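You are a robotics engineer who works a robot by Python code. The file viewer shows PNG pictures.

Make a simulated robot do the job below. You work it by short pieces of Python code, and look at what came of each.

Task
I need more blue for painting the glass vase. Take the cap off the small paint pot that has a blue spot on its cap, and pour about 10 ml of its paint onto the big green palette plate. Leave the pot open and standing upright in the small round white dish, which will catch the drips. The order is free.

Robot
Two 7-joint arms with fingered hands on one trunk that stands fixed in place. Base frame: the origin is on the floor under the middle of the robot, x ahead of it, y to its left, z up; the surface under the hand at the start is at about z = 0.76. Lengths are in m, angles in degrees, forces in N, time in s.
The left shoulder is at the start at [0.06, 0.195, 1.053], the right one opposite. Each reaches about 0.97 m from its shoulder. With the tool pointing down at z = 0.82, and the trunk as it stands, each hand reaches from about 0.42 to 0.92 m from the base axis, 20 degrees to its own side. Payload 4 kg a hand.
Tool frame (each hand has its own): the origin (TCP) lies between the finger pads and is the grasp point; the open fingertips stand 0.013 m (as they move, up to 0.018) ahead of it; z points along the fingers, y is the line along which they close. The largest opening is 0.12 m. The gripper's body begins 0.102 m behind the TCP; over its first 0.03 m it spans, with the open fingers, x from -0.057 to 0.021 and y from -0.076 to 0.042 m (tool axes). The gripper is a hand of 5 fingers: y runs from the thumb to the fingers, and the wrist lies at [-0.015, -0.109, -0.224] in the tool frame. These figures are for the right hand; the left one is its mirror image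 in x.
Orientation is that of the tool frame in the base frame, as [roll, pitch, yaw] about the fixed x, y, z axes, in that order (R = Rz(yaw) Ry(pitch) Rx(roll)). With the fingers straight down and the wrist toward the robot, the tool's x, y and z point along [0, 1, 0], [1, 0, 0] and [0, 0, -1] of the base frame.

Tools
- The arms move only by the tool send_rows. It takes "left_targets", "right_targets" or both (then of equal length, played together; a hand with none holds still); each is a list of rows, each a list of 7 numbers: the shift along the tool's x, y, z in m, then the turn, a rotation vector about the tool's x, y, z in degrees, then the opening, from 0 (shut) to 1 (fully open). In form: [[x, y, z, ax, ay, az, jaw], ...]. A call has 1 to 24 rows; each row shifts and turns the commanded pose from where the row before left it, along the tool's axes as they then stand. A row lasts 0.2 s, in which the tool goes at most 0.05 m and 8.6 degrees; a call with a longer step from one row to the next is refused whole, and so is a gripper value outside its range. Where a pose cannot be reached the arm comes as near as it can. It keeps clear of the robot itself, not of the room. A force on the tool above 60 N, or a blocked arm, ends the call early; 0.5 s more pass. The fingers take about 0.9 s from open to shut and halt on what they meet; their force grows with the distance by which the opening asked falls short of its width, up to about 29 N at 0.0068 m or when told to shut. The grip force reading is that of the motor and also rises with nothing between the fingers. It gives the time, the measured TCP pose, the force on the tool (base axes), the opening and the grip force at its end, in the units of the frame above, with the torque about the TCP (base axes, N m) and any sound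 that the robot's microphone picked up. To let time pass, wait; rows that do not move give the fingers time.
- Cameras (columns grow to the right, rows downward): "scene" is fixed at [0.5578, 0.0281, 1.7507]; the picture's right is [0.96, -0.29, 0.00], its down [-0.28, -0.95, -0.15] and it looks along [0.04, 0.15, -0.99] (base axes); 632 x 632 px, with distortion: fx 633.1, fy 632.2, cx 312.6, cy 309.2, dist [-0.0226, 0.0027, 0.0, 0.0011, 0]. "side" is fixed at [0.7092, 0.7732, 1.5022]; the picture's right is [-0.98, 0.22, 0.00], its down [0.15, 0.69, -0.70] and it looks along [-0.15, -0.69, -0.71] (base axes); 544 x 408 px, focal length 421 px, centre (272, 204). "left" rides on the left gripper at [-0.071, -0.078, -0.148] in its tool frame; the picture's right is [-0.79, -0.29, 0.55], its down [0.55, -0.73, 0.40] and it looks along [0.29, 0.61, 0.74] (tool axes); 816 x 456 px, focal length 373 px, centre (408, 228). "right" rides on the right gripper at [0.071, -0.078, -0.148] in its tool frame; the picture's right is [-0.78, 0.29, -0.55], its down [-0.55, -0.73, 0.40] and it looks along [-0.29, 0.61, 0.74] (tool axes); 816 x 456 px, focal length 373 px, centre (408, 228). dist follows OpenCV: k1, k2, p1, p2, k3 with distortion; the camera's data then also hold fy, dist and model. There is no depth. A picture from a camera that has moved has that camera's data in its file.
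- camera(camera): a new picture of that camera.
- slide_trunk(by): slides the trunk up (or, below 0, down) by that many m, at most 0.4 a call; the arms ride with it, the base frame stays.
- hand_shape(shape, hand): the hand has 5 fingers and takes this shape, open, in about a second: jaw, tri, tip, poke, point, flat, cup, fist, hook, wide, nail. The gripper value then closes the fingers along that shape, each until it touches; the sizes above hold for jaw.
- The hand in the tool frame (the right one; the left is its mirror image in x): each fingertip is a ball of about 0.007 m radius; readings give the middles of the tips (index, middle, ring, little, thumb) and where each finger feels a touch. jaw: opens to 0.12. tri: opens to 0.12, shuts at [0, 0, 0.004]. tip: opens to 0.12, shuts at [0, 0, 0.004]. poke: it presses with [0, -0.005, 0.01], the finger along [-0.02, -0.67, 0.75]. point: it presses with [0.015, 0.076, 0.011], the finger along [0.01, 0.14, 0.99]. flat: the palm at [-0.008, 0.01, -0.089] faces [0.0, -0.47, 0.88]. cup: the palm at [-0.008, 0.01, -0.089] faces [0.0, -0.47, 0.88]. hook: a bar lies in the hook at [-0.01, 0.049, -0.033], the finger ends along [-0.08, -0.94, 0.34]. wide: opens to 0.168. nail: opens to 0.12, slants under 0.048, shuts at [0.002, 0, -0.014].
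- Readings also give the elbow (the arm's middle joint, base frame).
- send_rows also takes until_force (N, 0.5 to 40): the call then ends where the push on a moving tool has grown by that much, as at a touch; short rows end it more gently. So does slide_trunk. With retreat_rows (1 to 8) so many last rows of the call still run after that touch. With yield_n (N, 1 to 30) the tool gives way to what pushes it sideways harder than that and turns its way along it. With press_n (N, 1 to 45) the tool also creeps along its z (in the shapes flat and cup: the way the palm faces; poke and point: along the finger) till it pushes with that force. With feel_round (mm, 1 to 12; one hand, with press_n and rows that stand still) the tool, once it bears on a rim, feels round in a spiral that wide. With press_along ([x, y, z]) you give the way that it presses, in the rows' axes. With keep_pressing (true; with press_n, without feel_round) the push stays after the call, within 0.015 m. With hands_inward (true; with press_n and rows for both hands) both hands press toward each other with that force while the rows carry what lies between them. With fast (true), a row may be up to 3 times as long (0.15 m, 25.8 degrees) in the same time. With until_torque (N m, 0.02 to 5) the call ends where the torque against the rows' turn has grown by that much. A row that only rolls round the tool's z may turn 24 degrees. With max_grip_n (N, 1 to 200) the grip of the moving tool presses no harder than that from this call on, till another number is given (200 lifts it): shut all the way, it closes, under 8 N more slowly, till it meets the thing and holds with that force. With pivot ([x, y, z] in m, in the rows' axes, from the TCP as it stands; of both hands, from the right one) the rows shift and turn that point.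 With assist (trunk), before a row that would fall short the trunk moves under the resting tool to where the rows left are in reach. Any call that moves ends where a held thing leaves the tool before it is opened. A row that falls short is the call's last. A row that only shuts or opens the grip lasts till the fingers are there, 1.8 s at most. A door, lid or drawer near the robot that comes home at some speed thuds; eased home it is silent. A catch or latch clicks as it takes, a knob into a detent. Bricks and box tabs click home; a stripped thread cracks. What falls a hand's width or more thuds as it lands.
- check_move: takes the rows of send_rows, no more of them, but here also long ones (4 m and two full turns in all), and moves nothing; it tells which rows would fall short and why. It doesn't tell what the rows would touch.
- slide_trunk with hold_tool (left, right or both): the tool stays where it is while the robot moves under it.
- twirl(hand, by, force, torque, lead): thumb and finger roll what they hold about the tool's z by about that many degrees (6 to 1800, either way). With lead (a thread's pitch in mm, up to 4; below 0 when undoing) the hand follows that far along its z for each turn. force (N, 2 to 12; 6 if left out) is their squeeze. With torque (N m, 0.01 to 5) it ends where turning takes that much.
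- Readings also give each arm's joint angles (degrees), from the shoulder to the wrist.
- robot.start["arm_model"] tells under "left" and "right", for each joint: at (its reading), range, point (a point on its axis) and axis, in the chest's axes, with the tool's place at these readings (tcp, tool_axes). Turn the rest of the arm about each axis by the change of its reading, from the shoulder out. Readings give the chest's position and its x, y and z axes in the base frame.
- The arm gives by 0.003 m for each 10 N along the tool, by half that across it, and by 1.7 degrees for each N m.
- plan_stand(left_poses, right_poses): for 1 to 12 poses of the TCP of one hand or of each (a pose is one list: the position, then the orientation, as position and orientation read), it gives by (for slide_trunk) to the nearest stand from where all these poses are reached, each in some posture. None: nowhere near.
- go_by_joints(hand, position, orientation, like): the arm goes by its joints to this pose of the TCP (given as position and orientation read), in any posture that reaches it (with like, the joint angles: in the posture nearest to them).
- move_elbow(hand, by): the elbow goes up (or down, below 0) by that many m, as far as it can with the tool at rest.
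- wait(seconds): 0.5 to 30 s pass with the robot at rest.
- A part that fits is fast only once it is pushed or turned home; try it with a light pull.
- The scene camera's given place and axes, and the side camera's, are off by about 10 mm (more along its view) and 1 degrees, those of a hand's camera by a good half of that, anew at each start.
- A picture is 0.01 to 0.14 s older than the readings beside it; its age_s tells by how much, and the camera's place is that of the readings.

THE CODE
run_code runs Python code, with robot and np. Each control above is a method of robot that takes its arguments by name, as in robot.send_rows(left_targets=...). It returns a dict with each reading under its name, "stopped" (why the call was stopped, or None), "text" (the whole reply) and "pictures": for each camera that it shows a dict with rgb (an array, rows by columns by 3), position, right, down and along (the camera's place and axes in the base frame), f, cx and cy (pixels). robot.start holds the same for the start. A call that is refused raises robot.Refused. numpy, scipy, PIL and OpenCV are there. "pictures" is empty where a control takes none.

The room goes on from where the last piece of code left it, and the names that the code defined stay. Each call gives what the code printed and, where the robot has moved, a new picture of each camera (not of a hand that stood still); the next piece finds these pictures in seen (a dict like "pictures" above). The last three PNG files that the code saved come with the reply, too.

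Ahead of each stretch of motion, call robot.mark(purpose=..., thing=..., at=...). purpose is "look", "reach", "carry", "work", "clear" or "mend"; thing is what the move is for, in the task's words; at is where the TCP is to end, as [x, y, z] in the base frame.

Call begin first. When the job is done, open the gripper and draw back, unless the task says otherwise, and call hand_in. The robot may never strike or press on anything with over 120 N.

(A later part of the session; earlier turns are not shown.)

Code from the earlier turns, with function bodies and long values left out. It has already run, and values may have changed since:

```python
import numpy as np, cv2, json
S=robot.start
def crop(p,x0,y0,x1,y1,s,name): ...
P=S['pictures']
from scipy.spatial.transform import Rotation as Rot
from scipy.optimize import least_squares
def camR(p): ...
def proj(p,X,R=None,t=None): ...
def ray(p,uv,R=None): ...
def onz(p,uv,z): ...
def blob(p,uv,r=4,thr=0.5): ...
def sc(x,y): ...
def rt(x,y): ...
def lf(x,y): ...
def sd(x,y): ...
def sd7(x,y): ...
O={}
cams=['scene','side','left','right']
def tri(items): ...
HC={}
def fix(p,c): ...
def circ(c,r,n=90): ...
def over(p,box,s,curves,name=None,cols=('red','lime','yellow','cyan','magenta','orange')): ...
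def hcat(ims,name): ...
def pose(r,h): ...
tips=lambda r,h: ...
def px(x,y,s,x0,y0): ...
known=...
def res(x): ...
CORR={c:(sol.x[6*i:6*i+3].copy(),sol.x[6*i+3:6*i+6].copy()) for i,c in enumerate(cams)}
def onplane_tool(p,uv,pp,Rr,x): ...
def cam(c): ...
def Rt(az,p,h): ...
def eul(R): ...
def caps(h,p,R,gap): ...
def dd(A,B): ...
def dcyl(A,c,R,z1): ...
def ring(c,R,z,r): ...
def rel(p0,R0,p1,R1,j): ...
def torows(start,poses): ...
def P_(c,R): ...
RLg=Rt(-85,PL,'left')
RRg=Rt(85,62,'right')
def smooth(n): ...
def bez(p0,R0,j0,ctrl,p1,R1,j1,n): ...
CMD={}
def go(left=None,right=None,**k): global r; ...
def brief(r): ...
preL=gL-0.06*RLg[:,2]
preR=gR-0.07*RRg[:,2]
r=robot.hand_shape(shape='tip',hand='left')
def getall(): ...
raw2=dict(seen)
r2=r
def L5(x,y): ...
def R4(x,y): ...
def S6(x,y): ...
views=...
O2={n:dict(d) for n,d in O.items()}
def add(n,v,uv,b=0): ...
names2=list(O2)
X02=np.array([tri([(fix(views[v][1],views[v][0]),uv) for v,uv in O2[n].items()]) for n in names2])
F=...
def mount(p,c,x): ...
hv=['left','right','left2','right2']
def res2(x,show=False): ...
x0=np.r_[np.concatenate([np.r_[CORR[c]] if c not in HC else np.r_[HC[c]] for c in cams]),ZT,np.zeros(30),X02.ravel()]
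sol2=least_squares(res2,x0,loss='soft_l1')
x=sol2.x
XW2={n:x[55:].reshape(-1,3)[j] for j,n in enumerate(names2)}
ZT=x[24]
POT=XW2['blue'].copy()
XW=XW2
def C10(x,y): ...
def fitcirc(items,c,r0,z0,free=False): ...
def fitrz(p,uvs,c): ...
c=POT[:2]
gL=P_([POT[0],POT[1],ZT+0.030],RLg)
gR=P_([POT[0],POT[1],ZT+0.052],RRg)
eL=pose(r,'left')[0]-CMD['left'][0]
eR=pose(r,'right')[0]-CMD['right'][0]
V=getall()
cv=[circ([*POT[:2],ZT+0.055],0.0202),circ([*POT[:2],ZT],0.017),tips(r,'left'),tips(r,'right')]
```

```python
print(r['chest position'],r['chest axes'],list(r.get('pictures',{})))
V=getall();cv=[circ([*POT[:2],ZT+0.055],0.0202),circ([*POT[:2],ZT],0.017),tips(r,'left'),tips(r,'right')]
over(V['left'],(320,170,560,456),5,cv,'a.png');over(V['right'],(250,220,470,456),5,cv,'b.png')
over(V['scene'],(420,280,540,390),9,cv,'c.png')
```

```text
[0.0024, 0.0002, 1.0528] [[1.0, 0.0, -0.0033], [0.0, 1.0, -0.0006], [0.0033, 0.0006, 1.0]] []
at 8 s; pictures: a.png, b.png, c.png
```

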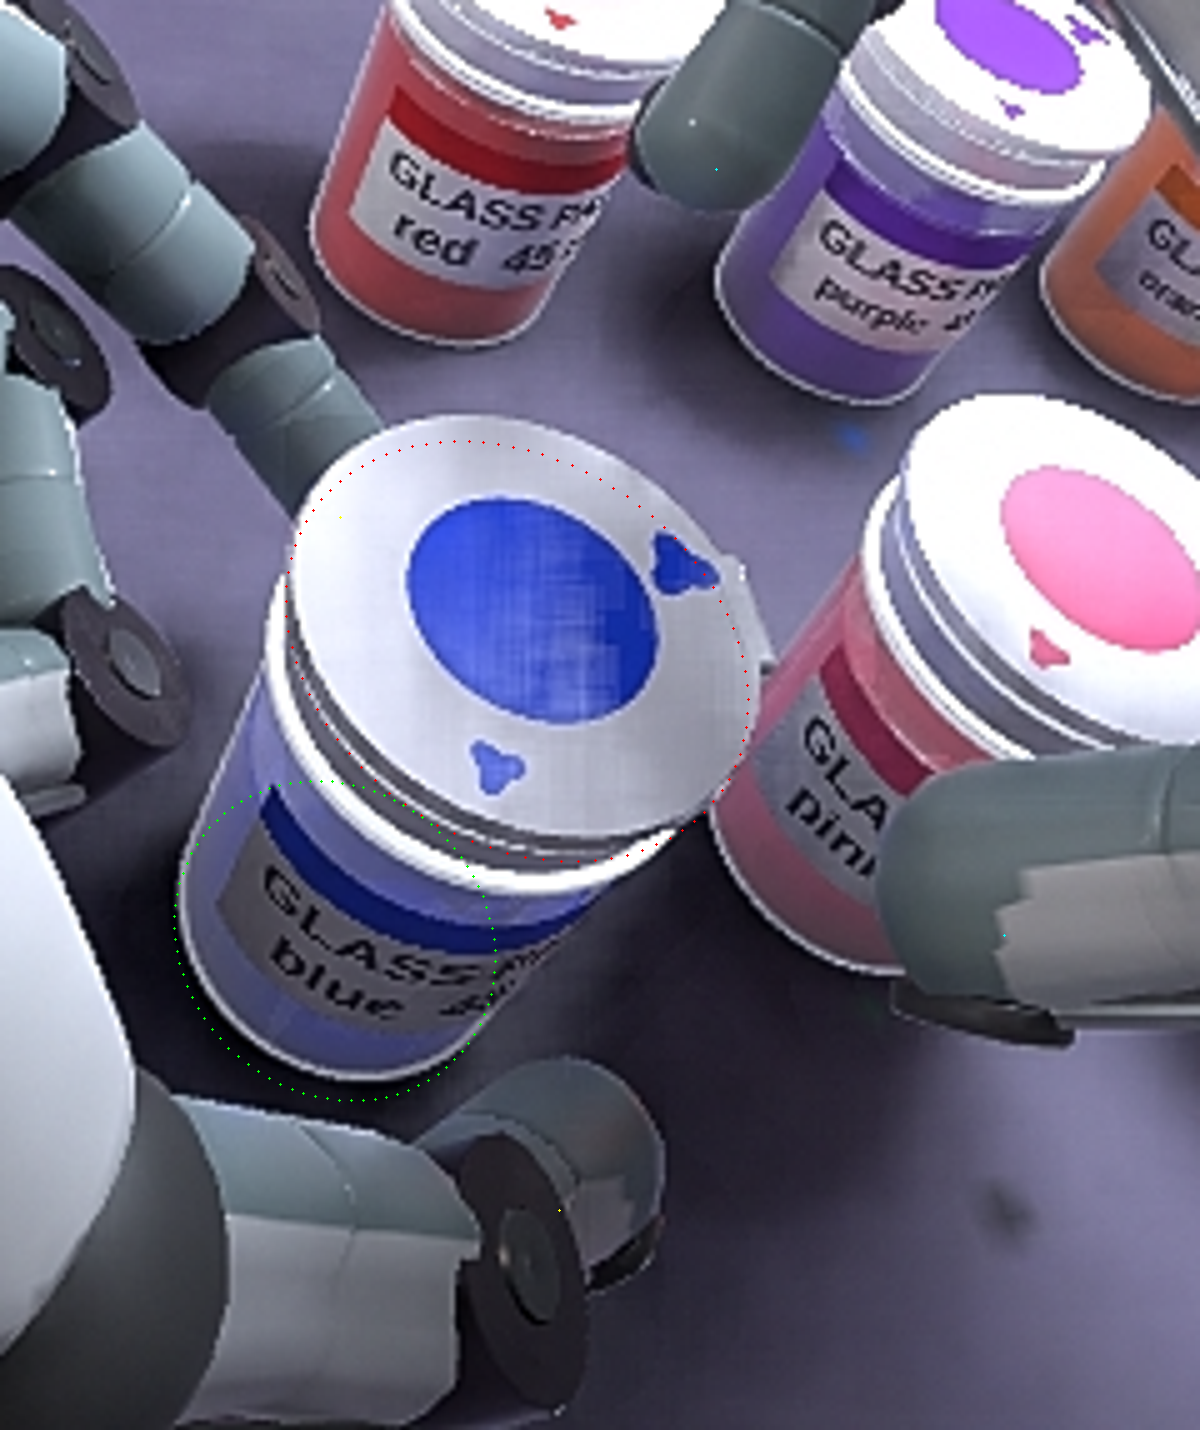

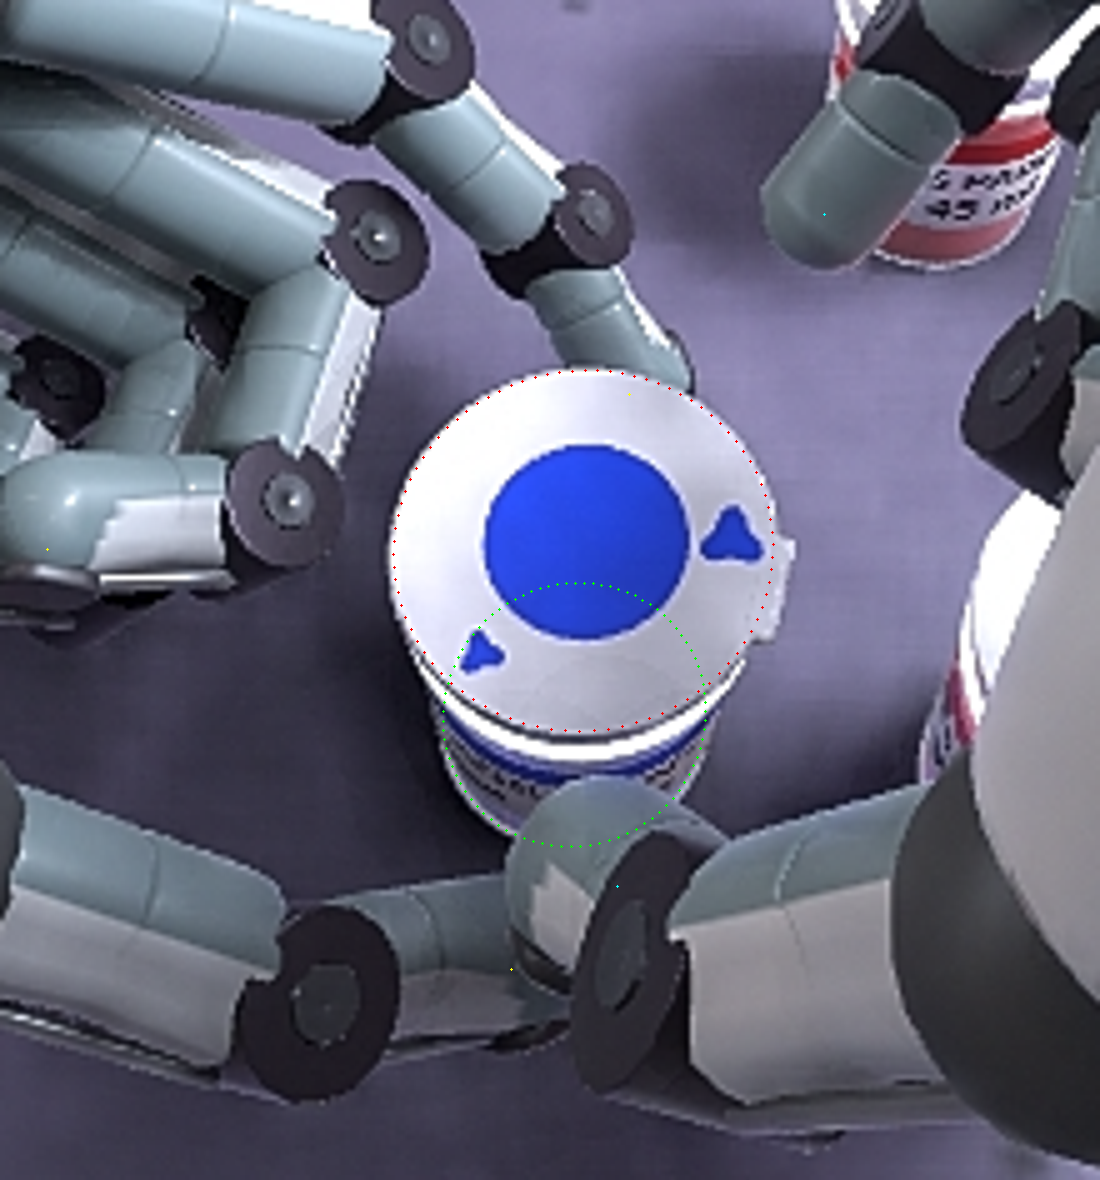

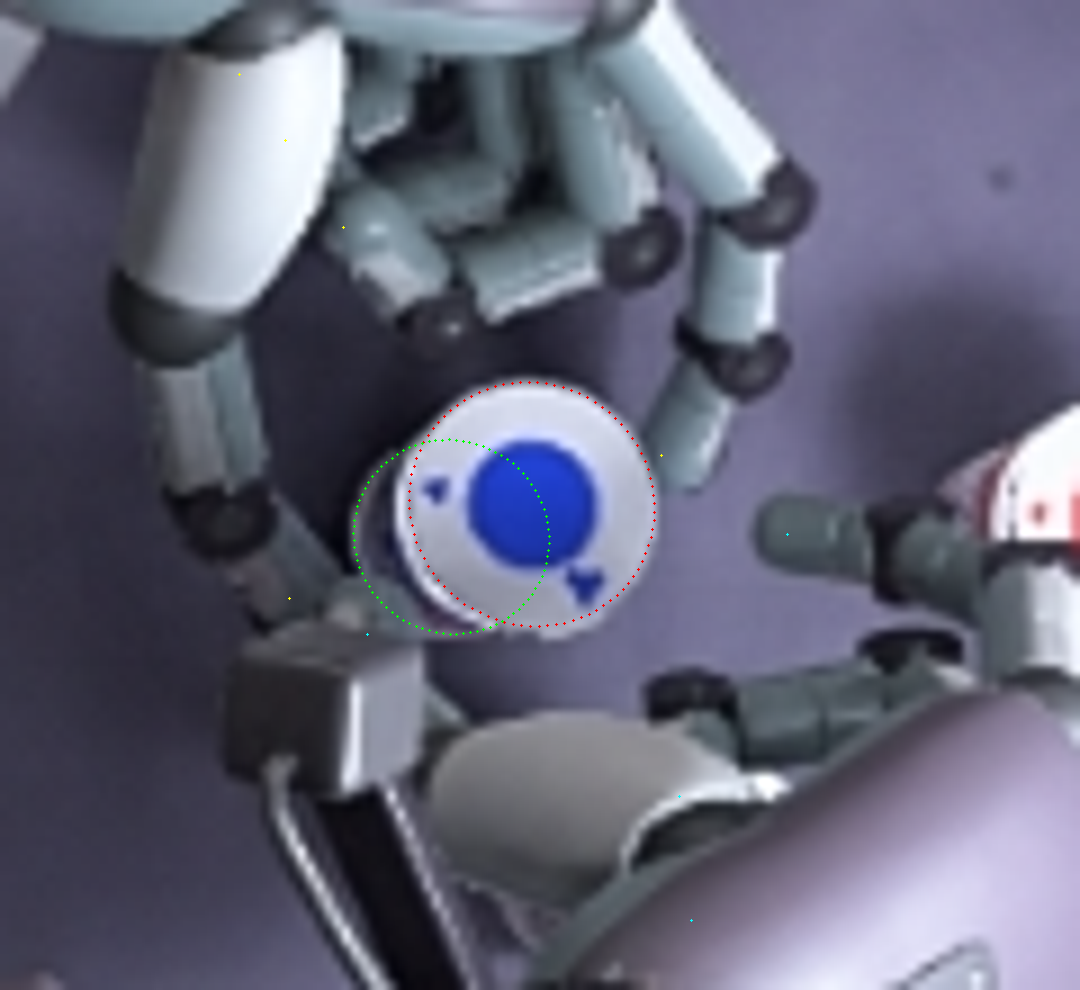

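```python
def camtool(p,rd,h):
    pp,RR_=pose(rd,h); return np.round(RR_.T@(np.array(p['position'])-pp)*1000,1)
for h in ('left','right'):
    print(h,camtool(P[h],S,h),camtool(raw2[h],r2,h),camtool(seen[h],r,h),seen[h]['position'])
for i in range(3):
    q=robot.camera(camera='left');print(q['pictures']['left']['position'],q['pictures']['left']['along'],q.get('left_position'),q['text'][:200])
print(CMD['left'][0],CMD['right'][0])
```

```text
left [ -69.   -79.4 -148.7] [ -71.5  -78.3 -146.4] [ -73.8  -76.  -147.8] [0.735  0.1269 0.9373]
right [  69.   -77.4 -149.7] [  71.4  -77.7 -148.3] [  71.3  -77.4 -148.8] [0.7395 0.0378 1.0087]
[0.735  0.1269 0.9373] [ 0.6475 -0.3687 -0.6669] None taken
[0.735  0.1269 0.9373] [ 0.6475 -0.3687 -0.6669] None taken
[0.735  0.1269 0.9373] [ 0.6475 -0.3687 -0.6669] None taken
[0.82132781 0.05784418 0.79137555] [0.81753307 0.03975675 0.84015965]
at 8 s; pictures: none, as the robot has not moved
```

```python
raw3=dict(seen);r3=r
views['left3']=('left',raw3['left']);views['right3']=('right',raw3['right'])
def L3(x,y): return px(x,y,5,320,170)
def R3(x,y): return px(x,y,5,250,220)
def spot(p,uv,tol=60,rr=40):
    im=np.asarray(p['rgb']).astype(float);u,v=int(uv[0]),int(uv[1]);x0,y0=max(u-rr,0),max(v-rr,0)
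    w=im[y0:v+rr,x0:u+rr];sat=w.max(2)-w.min(2);m=sat>0.5*sat[v-y0,u-x0]
    n,l=cv2.connectedComponents(m.astype(np.uint8),connectivity=4);yy,xx=np.nonzero(l==l[v-y0,u-x0]);return np.array([xx.mean()+x0+.5,yy.mean()+y0+.5])
for n,uv in dict(blue=L3(533,610),bt=L3(496,767),pt=L3(1050,650),rt=L3(560,18),bT=L3(682,565),red=(433,159),purp=(521,178),pink=(540,281)).items():
    q=spot(raw3['left'],uv);print(n,np.round(q-uv,1));add(n,'left3',q if np.linalg.norm(q-uv)<2 else uv)
add('T_dk','left3',L3(1005,1213),10)
for n,uv in dict(blue=R3(587,541),bt=R3(481,653),bT=R3(733,537)).items():
    q=spot(raw3['right'],uv);print(n,np.round(q-uv,1));add(n,'right3',q if np.linalg.norm(q-uv)<2 else uv)
add('bT','right2',px(1027,680,6,190,230));add('bT','scene',px(585,583,9,420,280))
for n,uv in dict(T_grn=(318.5,200),T_d3=(311,207),T_d4=(365,220),T_blu=(165,194),T_y3=(126,146)).items(): add(n,'right3',uv,6)
names2=list(O2)
X02=np.array([XW[n] if n in XW else tri([(fix(views[v][1],views[v][0]),uv) for v,uv in O2[n].items()]) for n in names2])
RD=[S,r2,r3]
FO=[(v,1,h,f,uv,sg) for v,_,h,f,uv,sg in F]
FO+=[('left3',2,'left',4,L3(560,1165),1.3),('left3',2,'right',0,L3(706,141),1),('left3',2,'right',4,L3(1000,880),1.3),('right3',2,'right',0,R3(828,203),1),('right3',2,'right',4,R3(608,880),1.3),
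 ('scene',2,'left',0,px(683,452,9,420,280),.6),('scene',2,'right',0,px(793,533,9,420,280),.6)]
kk=[('right',i) for i in range(4)]+[('left',i) for i in range(4)]+[('right',0),('right',4),('left',0),('left',4),('left',4),('right',0),('right',4)]
FO+=[(k[0],0,h,f,k[2],k[3]*1.5) for k,(h,f) in zip(known,kk)]
NOM={'left':np.array([-0.071,-0.078,-0.148]),'right':np.array([0.071,-0.078,-0.148])}
HV={'left':('left',0),'right':('right',0),'left2':('left',1),'right2':('right',1),'left3':('left',2),'right3':('right',2)}
cmds={'left':[pose(S,'left')[0],preL,CMD['left'][0]],'right':[pose(S,'right')[0],preR,CMD['right'][0]]}
def res3(x,show=False):
    M={c:x[6*i:6*i+6] for i,c in enumerate(cams)};zt=x[24];fo=x[25:31].reshape(2,3);off=x[31:37].reshape(2,3);jit=x[37:73].reshape(2,3,6);X=x[73:].reshape(-1,3);r=[]
    for i,c in enumerate(cams):
        if i<2: r+=list(M[c][:3]/0.007)+list(M[c][3:]/np.radians(.6))
        else: r+=list(M[c][:3]/[.003,.003,.006])+list(M[c][3:]/np.radians(.4))
    r+=list(fo.ravel()/0.001)
    TP={};RT={}
    for a,h in enumerate(('left','right')):
        for t in range(3):
            pp,RR_=pose(RD[t],h);j=jit[a,t];pt=cmds[h][t]+off[a]+j[:3];dR=Rot.from_rotvec(j[3:]).as_matrix()
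            TP[h,t]=(pt,dR@RR_,dR)
            r+=list(j[:3]/0.001)+list(j[3:]/0.002)+list((pt-pp)/0.0015)
    for v,(c,p) in views.items():
        if v in HV:
            pt,RR_,dR=TP[HV[v]];R0_=dR@camR(p);t0=pt+RR_@NOM[c]
            r+=list((t0-p['position'])/0.0015)
            RT[v]=(Rot.from_rotvec(R0_@M[c][3:]).as_matrix()@R0_,t0+R0_@M[c][:3])
        else: RT[v]=mount(p,c,M[c])
    for j,n in enumerate(names2):
        for v,uv in O2[n].items():
            e=proj(views[v][1],X[j],*RT[v])[0]-uv; r+=list(e/0.45)
            if show and np.abs(e).max()>0.9: print(n,v,np.round(e,1))
        if n.startswith('T_'): r.append((X[j,2]-zt)/0.0003)
    for v,t,h,f,uv,sg in FO:
        pt,RR_,_=TP[h,t];o=fo[0 if f<4 else 1]*([-1,1,1] if h=='left' else [1,1,1])
        e=proj(views[v][1],pt+RR_@(np.array(RD[t][h+'_fingertips'][f])+o),*RT[v])[0]-uv; r+=list(e/(sg*(1.5 if v in HV else 1)))
        if show and np.abs(e).max()>1.5: print(v,h,f,np.round(e,1))
    return (TP,RT) if show else np.array(r)
sol3=least_squares(res3,np.r_[x[:25],np.zeros(48),X02.ravel()],loss='soft_l1');x3=sol3.x;print(sol3.cost,x3[24]);TP,RT=res3(x3,True)
for i,c in enumerate(cams): print(c,np.round(x3[6*i:6*i+3]*1000,1),np.round(np.degrees(x3[6*i+3:6*i+6]),2))
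print('fo',np.round(x3[25:31]*1000,1),'off',np.round(x3[31:37]*1000,1));print(np.round(x3[37:73].reshape(6,6)*1000,1))
XW={n:x3[73:].reshape(-1,3)[j] for j,n in enumerate(names2)}
for n in ('blue','pink','bt','bT'): print(n,np.round(XW[n],4))
for h in ('left','right'):
    pt,RR_,_=TP[h,2];print(h,np.round(pt,4),np.round((np.array(r3[h+'_fingertips'])[[0,4]]@RR_.T+pt-[*XW['blue'][:2],x3[24]])*1000,1))
```

```text
blue [-0.2  0.1]
bt [-0.1  0.1]
pt [-0.9  0.1]
rt [-0.1  0.4]
bT [-0.5  0.5]
red [0.5 0.1]
purp [0.6 0.1]
pink [0.7 1. ]
T_dk left3 [-0.9  0.1]
blue [-0.2  0.2]
bt [-0.1  0.2]
bT [-0.2  0.5]
T_grn right3 [-0.  0.]
T_d3 right3 [-0.9  2. ]
T_d4 right3 [-0.   0.6]
T_blu right3 [ 0.2 -0.3]
T_y3 right3 [0.5 0.1]
35.801892416782316 0.7590599588122863
T_d3 right3 [-0.6  1.8]
left2 left 0 [-1.7 -1.3]
left2 right 4 [2.4 1.3]
left3 left 4 [ 2.1 -1.2]
left3 right 4 [-0.7  1.9]
left left 0 [-0.7 -1.7]
scene [ 4.1  1.9 -1.5] [-0.43  0.5   0.32]
side [5.9 2.4 2. ] [-0.21 -0.2   0.3 ]
left [ 4.  -2.1 10.4] [-0.    0.24 -0.15]
right [ 1.1 -0.1  2.9] [-0.09 -0.11  0.21]
fo [-0.3 -0.2  0.3  0.1 -0.3  0.1] off [-1.7  0.5  0.4  0.9 -1.1  2.2]
[[ 0.1  0.6 -0.3 -0.1  0.8  0.1]
 [ 0.5  0.   1.1 -0.3 -0.7  0.5]
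 [-0.8 -0.7 -0.5  0.5  0.4 -0.2]
 [-0.1 -0.  -1.   0.3 -0.  -0. ]
 [ 0.4 -0.3  0.1 -0.5 -0.5 -1.7]
 [-0.3  0.3  0.8  0.7  1.3  1.1]]
blue [0.82   0.0547 0.8139]
pink [ 0.8255 -0.0074  0.8143]
bt [0.8056 0.0616 0.8143]
bT [0.8242 0.0396 0.8143]
left [0.8189 0.0577 0.7913] [[ 33.1   2.3  29.7]
 [-35.1  -3.2  30.2]]
right [0.8181 0.039  0.8432] [[ 32.2 -16.3  80.4]
 [-37.4 -12.7  80.2]]
at 8 s; pictures: none, as the robot has not moved
```

```python
for i,c in enumerate(cams):
    if c in HC: HC[c]=(x3[6*i:6*i+3].copy(),x3[6*i+3:6*i+6].copy())
    else: CORR[c]=(x3[6*i:6*i+3].copy(),x3[6*i+3:6*i+6].copy())
ZT=x3[24];POT=XW['blue'].copy()
pl=CMD['left'][0]+[0.001,0.0003,0]
go([(pl,RLg,0.36),(pl,RLg,0.0)],max_grip_n=22);brief(r)
robot.mark(purpose='reach',thing='cap of the blue paint pot',at=list(map(float,gR)))
go(None,bez(*CMD['right'],[],CMD['right'][0]+[0.0027,0.0145,-0.028],RRg,0.43,4));brief(r)
```

```text
left err mm [-1.9 -0.   0. ] deg [ 0.2  -0.04  0.08]
time: 9.9
left_position: [0.8204, 0.0581, 0.7914]
left_orientation: [179.9, 53.8, 95.0]
left_contact_force: [0.2, 0.7, 1.2]
left_wrist_torque: [0.0, 0.0, 0.01]
left_finger_gap: 0.029
left_gripper_force: 21.8
left_shape: tip
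left_fingertips: [[-0.003, 0.0128, 0.0036], [0.0077, -0.0068, -0.0614], [0.0234, -0.0096, -0.0711], [0.0368, -0.0097, -0.0776], [0.0008, -0.0312, 0.0027]]
left_touch: [[-0.0029, 0.0093, 0.0057], -, -, -, [0.0012, -0.026, 0.0024]]
left_joint angles: [19.8, 71.7, 34.3, 58.8, 11.6, 16.4, -13.1]
left_elbow: [0.3935, 0.3146, 1.0951]
right_position: [0.8173, 0.0386, 0.8438]
right_orientation: [180.0, -28.1, 85.2]
right_contact_force: [-0.2, -0.4, -0.2]
right_wrist_torque: [-0.02, 0.01, -0.01]
right_finger_gap: 0.0549
right_gripper_force: 0.0
right_shape: tip
right_fingertips: [[0.0001, 0.034, 0.0043], [-0.0096, -0.007, -0.0557], [-0.0248, -0.0104, -0.0662], [-0.0371, -0.0114, -0.0741], [-0.0018, -0.0356, 0.0036]]
right_joint angles: [-14.9, 63.4, -0.3, 68.3, -30.9, 10.6, 50.4]
right_elbow: [0.3821, -0.1583, 1.1993]
left joints allow a turn about the tool's z of: [50.0, -70.0] stopped: None
right err mm [-0.2 -0.5  4.2] deg [0.11 0.08 0.25]
time: 11.4
left_position: [0.8207, 0.0585, 0.7911]
left_orientation: [179.9, 53.8, 94.9]
left_contact_force: [1.7, 1.3, 0.3]
left_wrist_torque: [0.0, 0.02, -0.04]
left_finger_gap: 0.0263
left_gripper_force: 21.9
left_shape: tip
left_fingertips: [[0.0004, 0.0138, 0.0051], [0.0073, -0.005, -0.0698], [0.0242, -0.006, -0.0788], [0.0376, -0.0081, -0.084], [-0.0001, -0.0313, 0.0039]]
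left_touch: [[-0.0001, 0.0097, 0.0046], -, -, -, [-0.0002, -0.0257, 0.0027]]
left_joint angles: [19.8, 71.7, 34.3, 58.7, 11.6, 16.5, -13.1]
left_elbow: [0.3935, 0.3146, 1.0951]
right_position: [0.82, 0.0538, 0.8164]
right_orientation: [-179.9, -28.1, 85.2]
right_contact_force: [-1.9, -0.7, 1.7]
right_wrist_torque: [0.0, 0.03, 0.07]
right_finger_gap: 0.0522
right_gripper_force: 0.1
right_shape: tip
right_fingertips: [[-0.0006, 0.0336, 0.0054], [-0.0096, -0.007, -0.0557], [-0.0242, -0.0099, -0.067], [-0.0365, -0.0104, -0.0724], [0.0001, -0.0353, 0.0041]]
right_touch: [-, -, -, -, [0.0006, -0.0314, 0.0067]]
right_joint angles: [-16.0, 67.7, -1.8, 65.4, -30.6, 9.2, 51.5]
right_elbow: [0.3879, -0.1427, 1.1769]
right joints allow a turn about the tool's z of: [50.0, -60.0] stopped: None
at 11 s; pictures: scene, right, left, side
```

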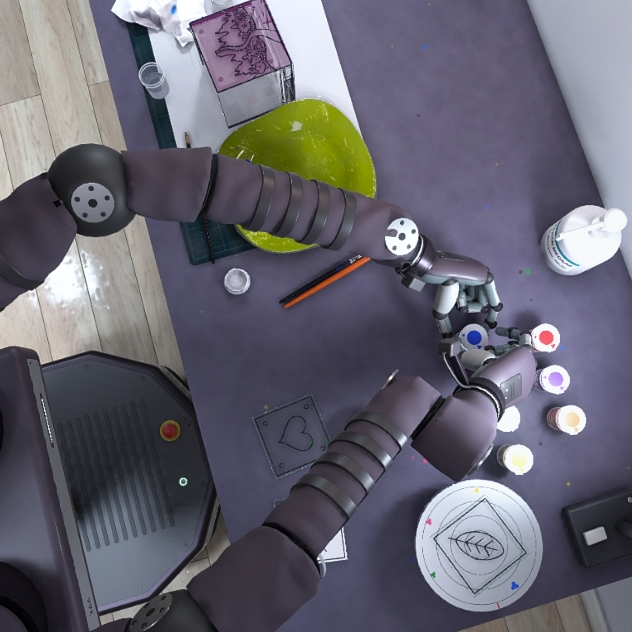

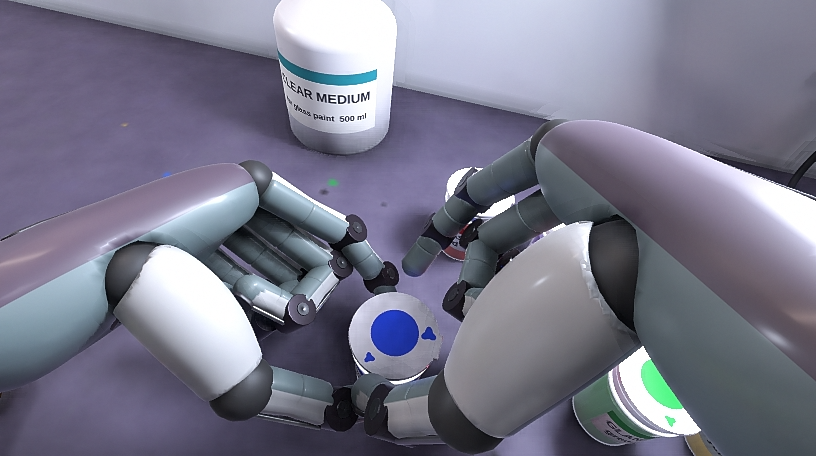

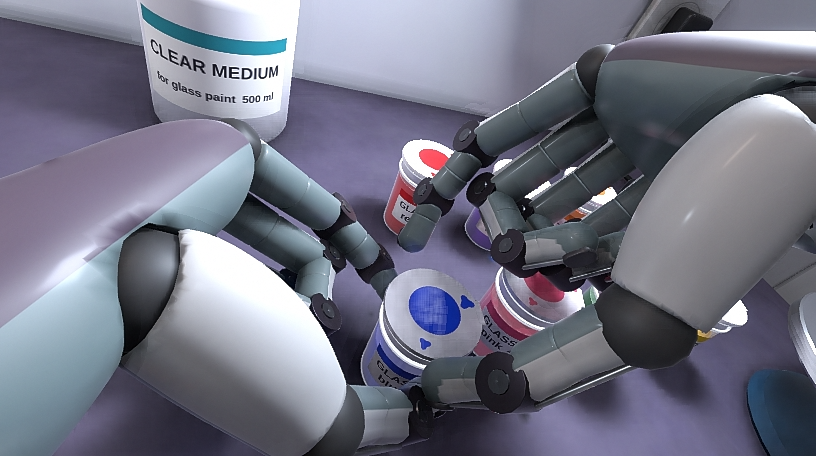

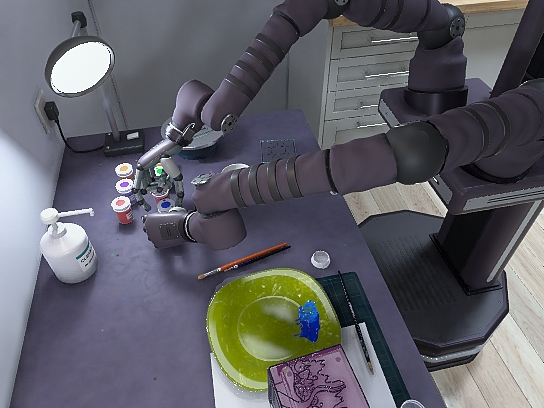

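```python
def locate(p,c,pts,Rfix=True):
    # refine a hand picture's position from known static points
    q=fix(p,c)
    def f(d):
        out=list(d[:3]/0.002)+list(d[3:]/0.0015)
        R=Rot.from_rotvec(d[3:]).as_matrix()@camR(q)
        for X,uv in pts: out+=list((proj(q,X,R,q['position']+d[:3])[0]-uv)/0.5)
        return np.array(out)
    s=least_squares(f,np.zeros(6),loss='soft_l1');d=s.x
    q['right'],q['down'],q['along']=(Rot.from_rotvec(d[3:]).as_matrix()@camR(q)).T;q['position']=q['position']+d[:3]
    print(c,'shift',np.round(d*1000,1),round(s.cost,1));return q
def camat(p,c,pt,RR_):
    q=dict(p);q['position']=pt+RR_@NOM[c];return fix(q,c)
V=getall()
V['left']=camat(seen['left'],'left',TP['left',2][0]+[0.001,0.0003,0],pose(r,'left')[1])
V['right']=locate(seen['right'],'right',[(XW[n],blob(seen['right'],uv,6)) for n,uv in dict(T_grn=(333,183),T_d4=(385,204),T_y3=(124,125)).items()])
sl,sr=spot(seen['left'],(434,310)),spot(seen['right'],(394,334))
top=tri([(V['left'],sl),(V['right'],sr)]);print('cap',np.round(top,4),np.round((top-POT)*1000,1),onz(V['scene'],spot(seen['scene'],(474,338)),POT[2]))
for n,a,b in (('bt',(425,345),(369,357)),('bT',(466,302),(429,333))):
    X=tri([(V['left'],spot(seen['left'],a)),(V['right'],spot(seen['right'],b))]);print(n,np.round((X-XW[n])*1000,1))
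cv=[circ([*top[:2],ZT+0.055],0.0202),circ([*top[:2],ZT+0.047],0.0205),circ([*top[:2],ZT],0.017),tips(r,'left'),tips(r,'right')]
over(V['left'],(320,190,560,456),5,cv,'a.png');over(V['right'],(280,220,480,456),5,cv,'b.png')
```

```text
right shift [ 0.3  0.1 -1.9 -0.1  0.1 -0.3] 0.5
cap [0.8119 0.0544 0.8149] [-8.2 -0.3  0.9] [0.81267776 0.05446353 0.81392275]
bt [-7.4  0.7  0.7]
bT [-9.4 -0.4  1.2]
at 11 s; pictures: a.png, b.png
```

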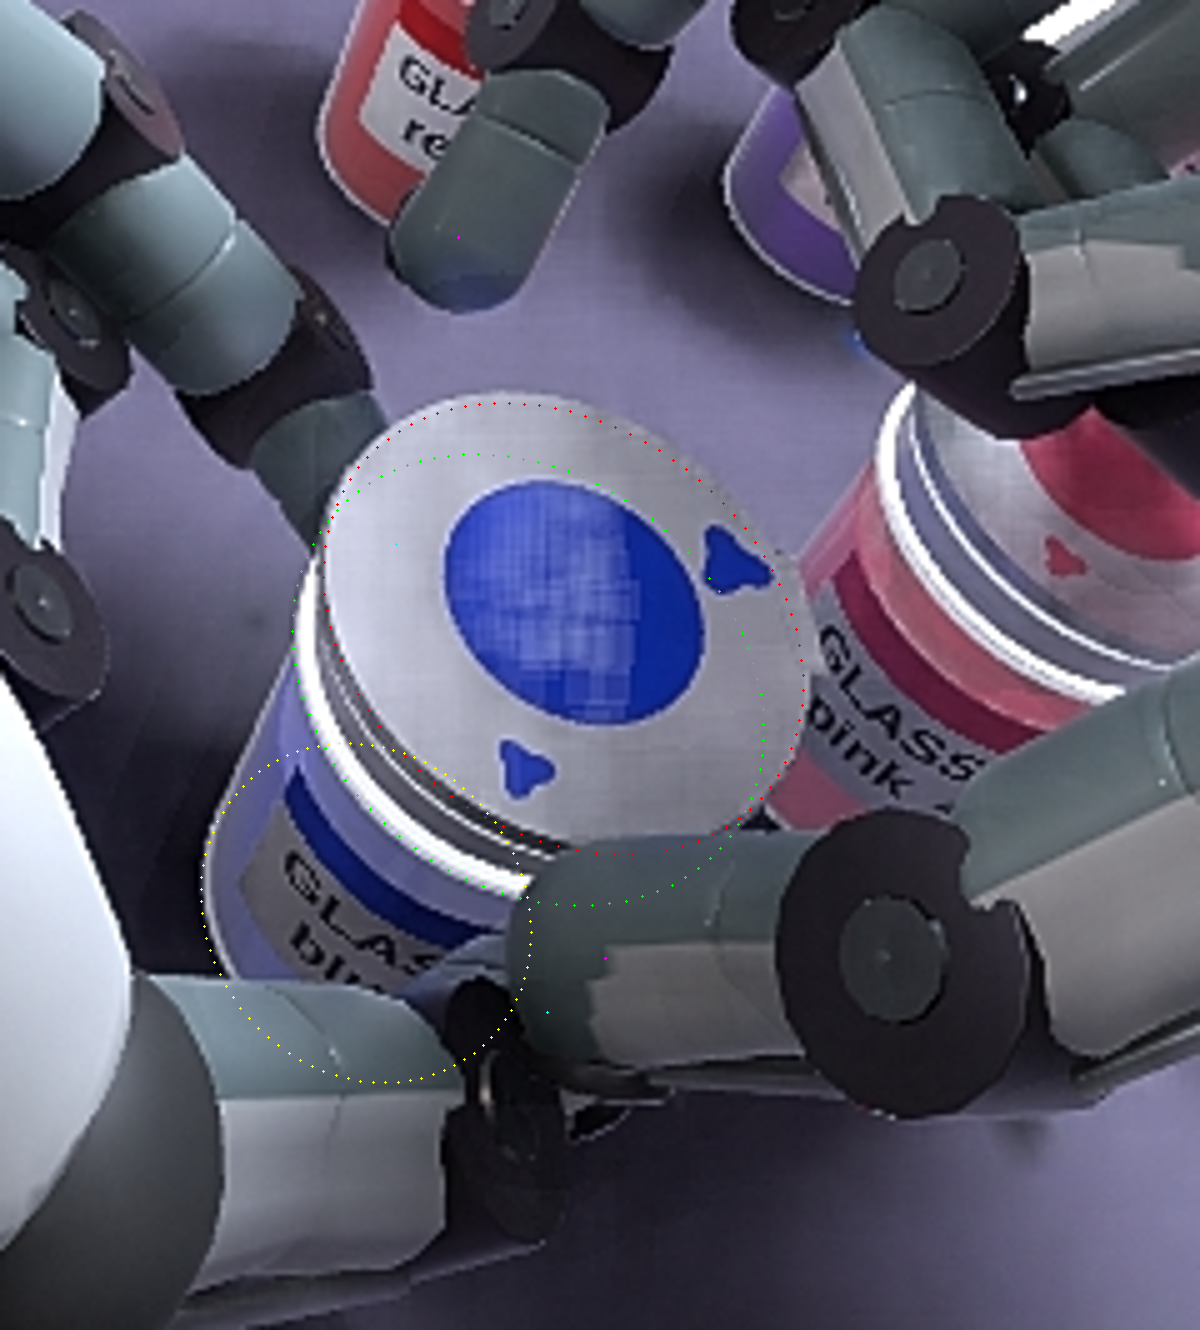

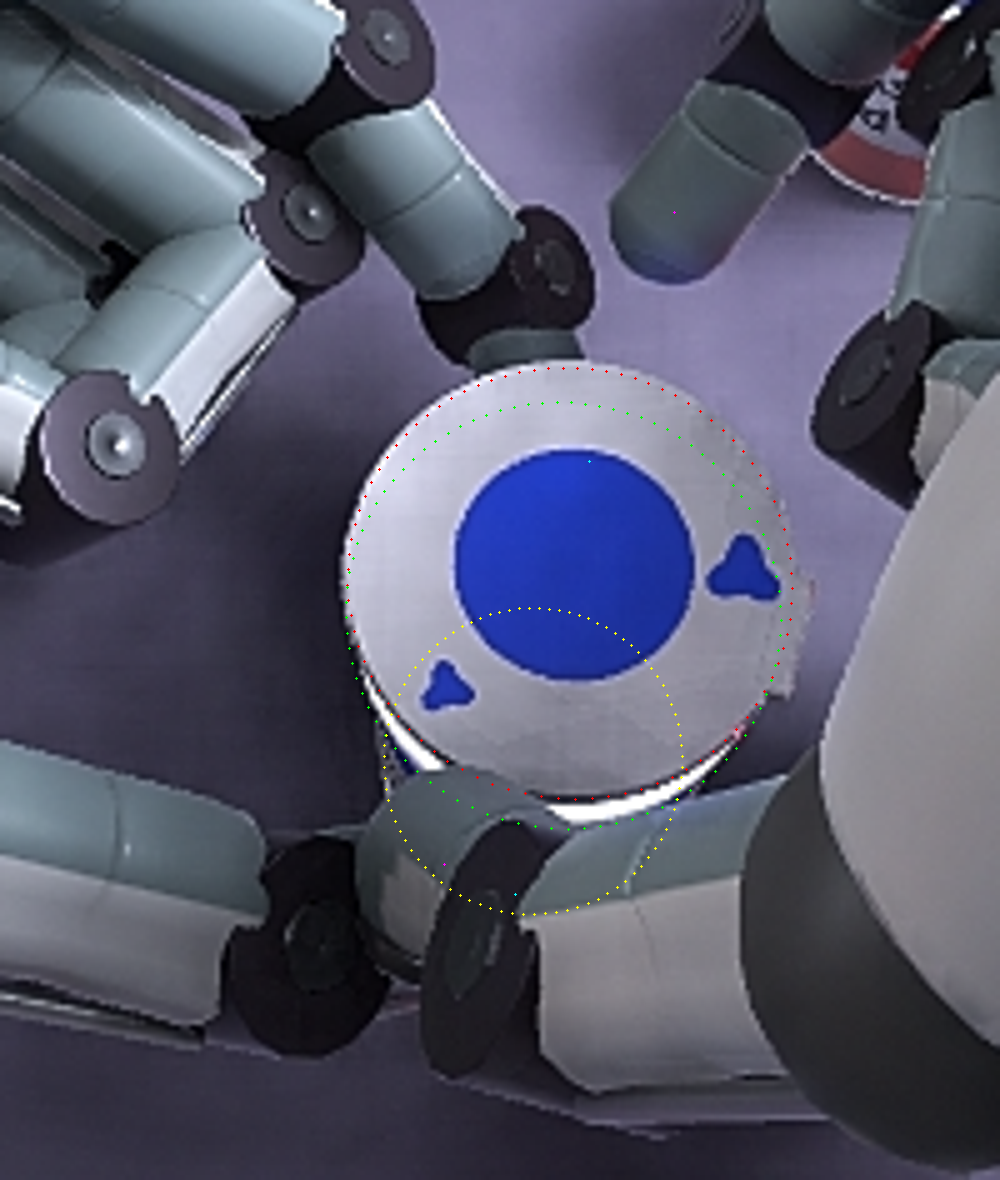

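```python
def tcp_from_cam(q,c,RR_):
    R=camR(q); return q['position']-R@HC[c][0]-RR_@NOM[c]
RRn=pose(r,'right')[1]
ptR=tcp_from_cam(V['right'],'right',RRn);print(ptR,CMD['right'][0]+x3[34:37],r['right_position'])
CAP=np.array([0.8121,0.0545,ZT+0.0553])
T=np.array(r['right_fingertips'])[[0,4]]@RRn.T+ptR
print(np.round((T-[CAP[0],CAP[1],ZT])*1000,1))
Ti=tri([(V['left'],px(462,245,5,320,190)),(V['right'],px(676,220,5,280,220))]);print('index by pictures',np.round((Ti-[CAP[0],CAP[1],ZT])*1000,1))
Tt=tri([(V['left'],px(630,960,5,320,190)),(V['right'],px(455,867,5,280,220))]);print('thumb by pictures',np.round((Tt-[CAP[0],CAP[1],ZT])*1000,1))
```

```text
[0.82109805 0.05323914 0.81514144] [0.82116777 0.05315384 0.81439116] [0.82, 0.0538, 0.8164]
[[ 42.6  -2.   51. ]
 [-26.    3.7  52.6]]
index by pictures [40.9 -1.8 52. ]
thumb by pictures [-27.7   3.2  55.3]
at 11 s; pictures: none, as the robot has not moved
```

```python
p0,R0_,j0=CMD['right']
piv=p0+R0_@np.array([0,0.034,0.005])
dR=Rot.from_rotvec(np.radians(-2.0)*np.array([0.087,0.996,0])).as_matrix()
p1=piv+dR@(p0-piv)+[-0.0015,-0.0012,-0.0003];R1=dR@R0_
print('thumb moves',np.round((p1+R1@[0,-0.035,0.004]-(p0+R0_@[0,-0.035,0.004]))*1000,1))
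go(None,[(p1,R1,0.43),(p1,R1,0.43),(p1,R1,0.0)],max_grip_n=28);brief(r)
```

```text
thumb moves [-1.5 -1.2 -2.7]
right err mm [1.2 0.  2.5] deg [ 0.23  0.22 -0.04]
time: 13.9
left_position: [0.8206, 0.0578, 0.7916]
left_orientation: [179.7, 53.9, 94.8]
left_contact_force: [0.3, -0.8, -0.7]
left_mean force: [0.65, 0.99, 0.2]
left_wrist_torque: [0.0, -0.05, 0.02]
left_finger_gap: 0.0261
left_gripper_force: 21.9
left_shape: tip
left_fingertips: [[0.0, 0.013, 0.0043], [0.0073, -0.005, -0.0698], [0.0242, -0.006, -0.0788], [0.0376, -0.0081, -0.084], [0.0003, -0.031, 0.0035]]
left_touch: [[0.0001, 0.0098, 0.0052], -, -, -, [-0.0003, -0.0265, 0.0022]]
left_joint angles: [19.9, 71.8, 34.6, 58.7, 11.6, 16.5, -13.4]
left_elbow: [0.3924, 0.3157, 1.0964]
right_position: [0.8198, 0.0531, 0.8132]
right_orientation: [178.0, -28.2, 85.9]
right_contact_force: [0.4, 0.4, 0.8]
right_mean force: [-0.72, -0.9, 2.53]
right_wrist_torque: [-0.03, 0.06, -0.02]
right_finger_gap: 0.0298
right_gripper_force: 24.3
right_shape: tip
right_fingertips: [[-0.0013, 0.0144, 0.0038], [-0.0093, -0.0071, -0.0611], [-0.0244, -0.0105, -0.0711], [-0.0371, -0.0101, -0.0767], [0.0013, -0.0313, 0.0042]]
right_touch: [[-0.0001, 0.0124, 0.0039], -, -, -, [0.0001, -0.0268, 0.0044]]
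right_joint angles: [-18.5, 67.5, -6.3, 67.8, -29.2, 4.9, 53.2]
right_elbow: [0.3818, -0.1308, 1.1827]
right joints allow a turn about the tool's z of: [50.0, -70.0]
heard: pop stopped: None
at 14 s; pictures: scene, right, side
```

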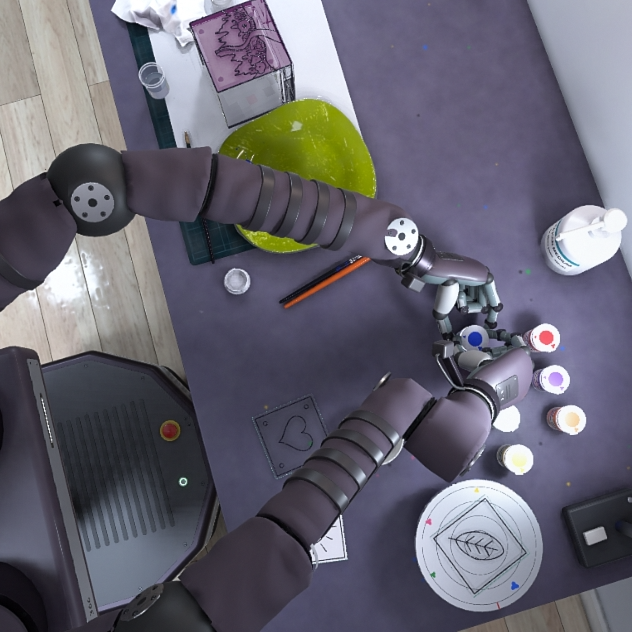

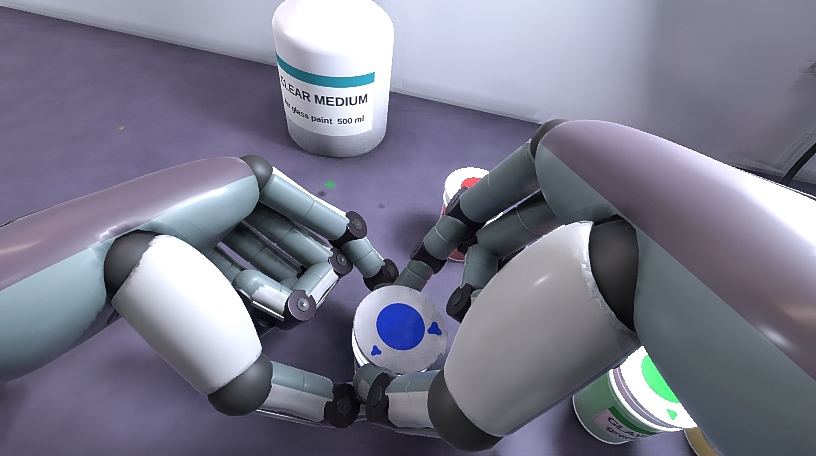

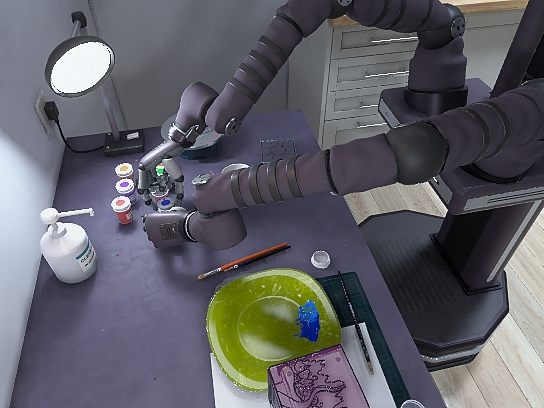

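```python
cl=cam('left')
crop(cl,320,190,560,456,5,'a.png');crop(seen['right'],280,220,480,456,5,'b.png')
```

```text
at 14 s; pictures: a.png, b.png
```

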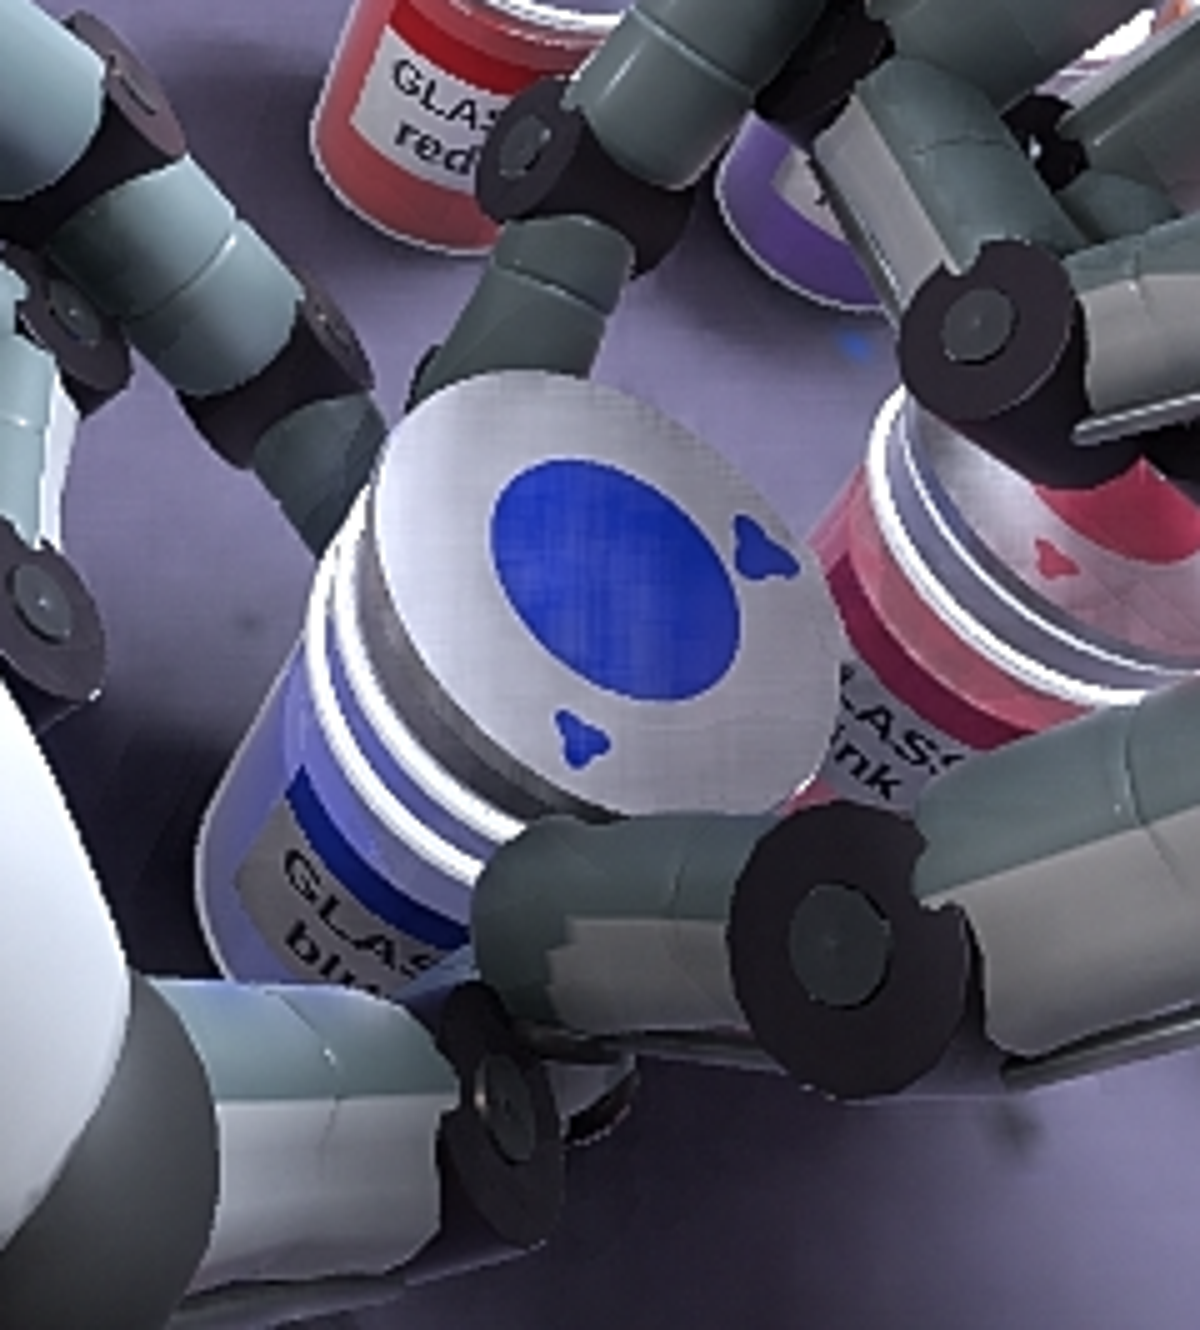

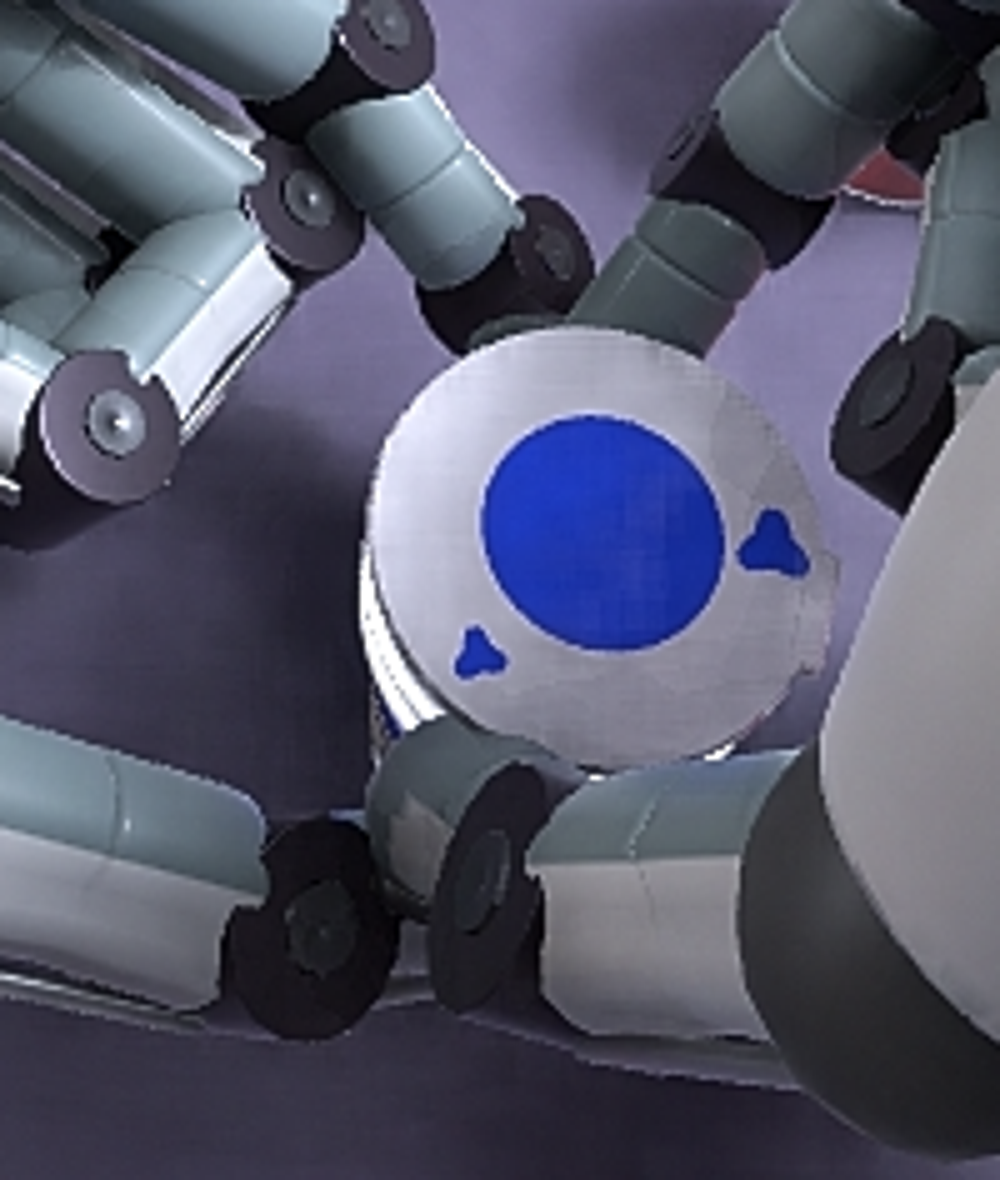

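```python
p0,R0_,j0=CMD['right']
robot.mark(purpose='work',thing='cap of the blue paint pot',at=list(map(float,p0+[0,0,0.03])))
go(None,[(p0+[0,0,z],R0_,0.0) for z in (0.003,0.007,0.012,0.018,0.025,0.03)],until_force=14);brief(r)
```

```text
right err mm [ 0.6 -0.6 -8.3] deg [ 0.13  0.14 -0.19]
time: 15.6
left_position: [0.8214, 0.0584, 0.791]
left_orientation: [-179.9, 53.8, 95.0]
left_contact_force: [-0.3, -0.5, 1.3]
left_wrist_torque: [-0.01, -0.02, -0.01]
left_finger_gap: 0.022
left_gripper_force: 22.4
left_shape: tip
left_fingertips: [[0.0013, 0.0134, 0.0051], [0.0083, -0.0049, -0.0711], [0.0242, -0.006, -0.0788], [0.0376, -0.0081, -0.084], [-0.0023, -0.0306, 0.0041]]
left_touch: [[0.0009, 0.0101, 0.0055], -, -, -, [-0.0022, -0.0261, 0.0034]]
left_joint angles: [20.0, 71.8, 34.6, 58.7, 11.6, 16.6, -13.3]
left_elbow: [0.3924, 0.3157, 1.0964]
right_position: [0.8192, 0.0525, 0.8324]
right_orientation: [177.9, -28.1, 85.8]
right_contact_force: [0.7, -0.4, 0.0]
right_wrist_torque: [-0.02, -0.01, -0.01]
right_finger_gap: 0.003
right_gripper_force: 21.7
right_shape: tip
right_fingertips: [[0.0, 0.0128, 0.0056], [-0.0081, -0.0083, -0.0562], [-0.0244, -0.0111, -0.066], [-0.036, -0.0117, -0.0729], [-0.0001, -0.0053, 0.0042]]
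right_joint angles: [-19.0, 65.4, -5.9, 68.5, -28.8, 6.3, 52.7]
right_elbow: [0.3782, -0.1322, 1.1972]
right joints allow a turn about the tool's z of: [50.0, -70.0]
stopped in row 6 (right hand): the held thing left the tool; the commanded pose is now the measured one stopped: stopped in row 6 (right hand): the held thing left the tool; the commanded pose is now the measured one
at 16 s; pictures: scene, right, left, side
```

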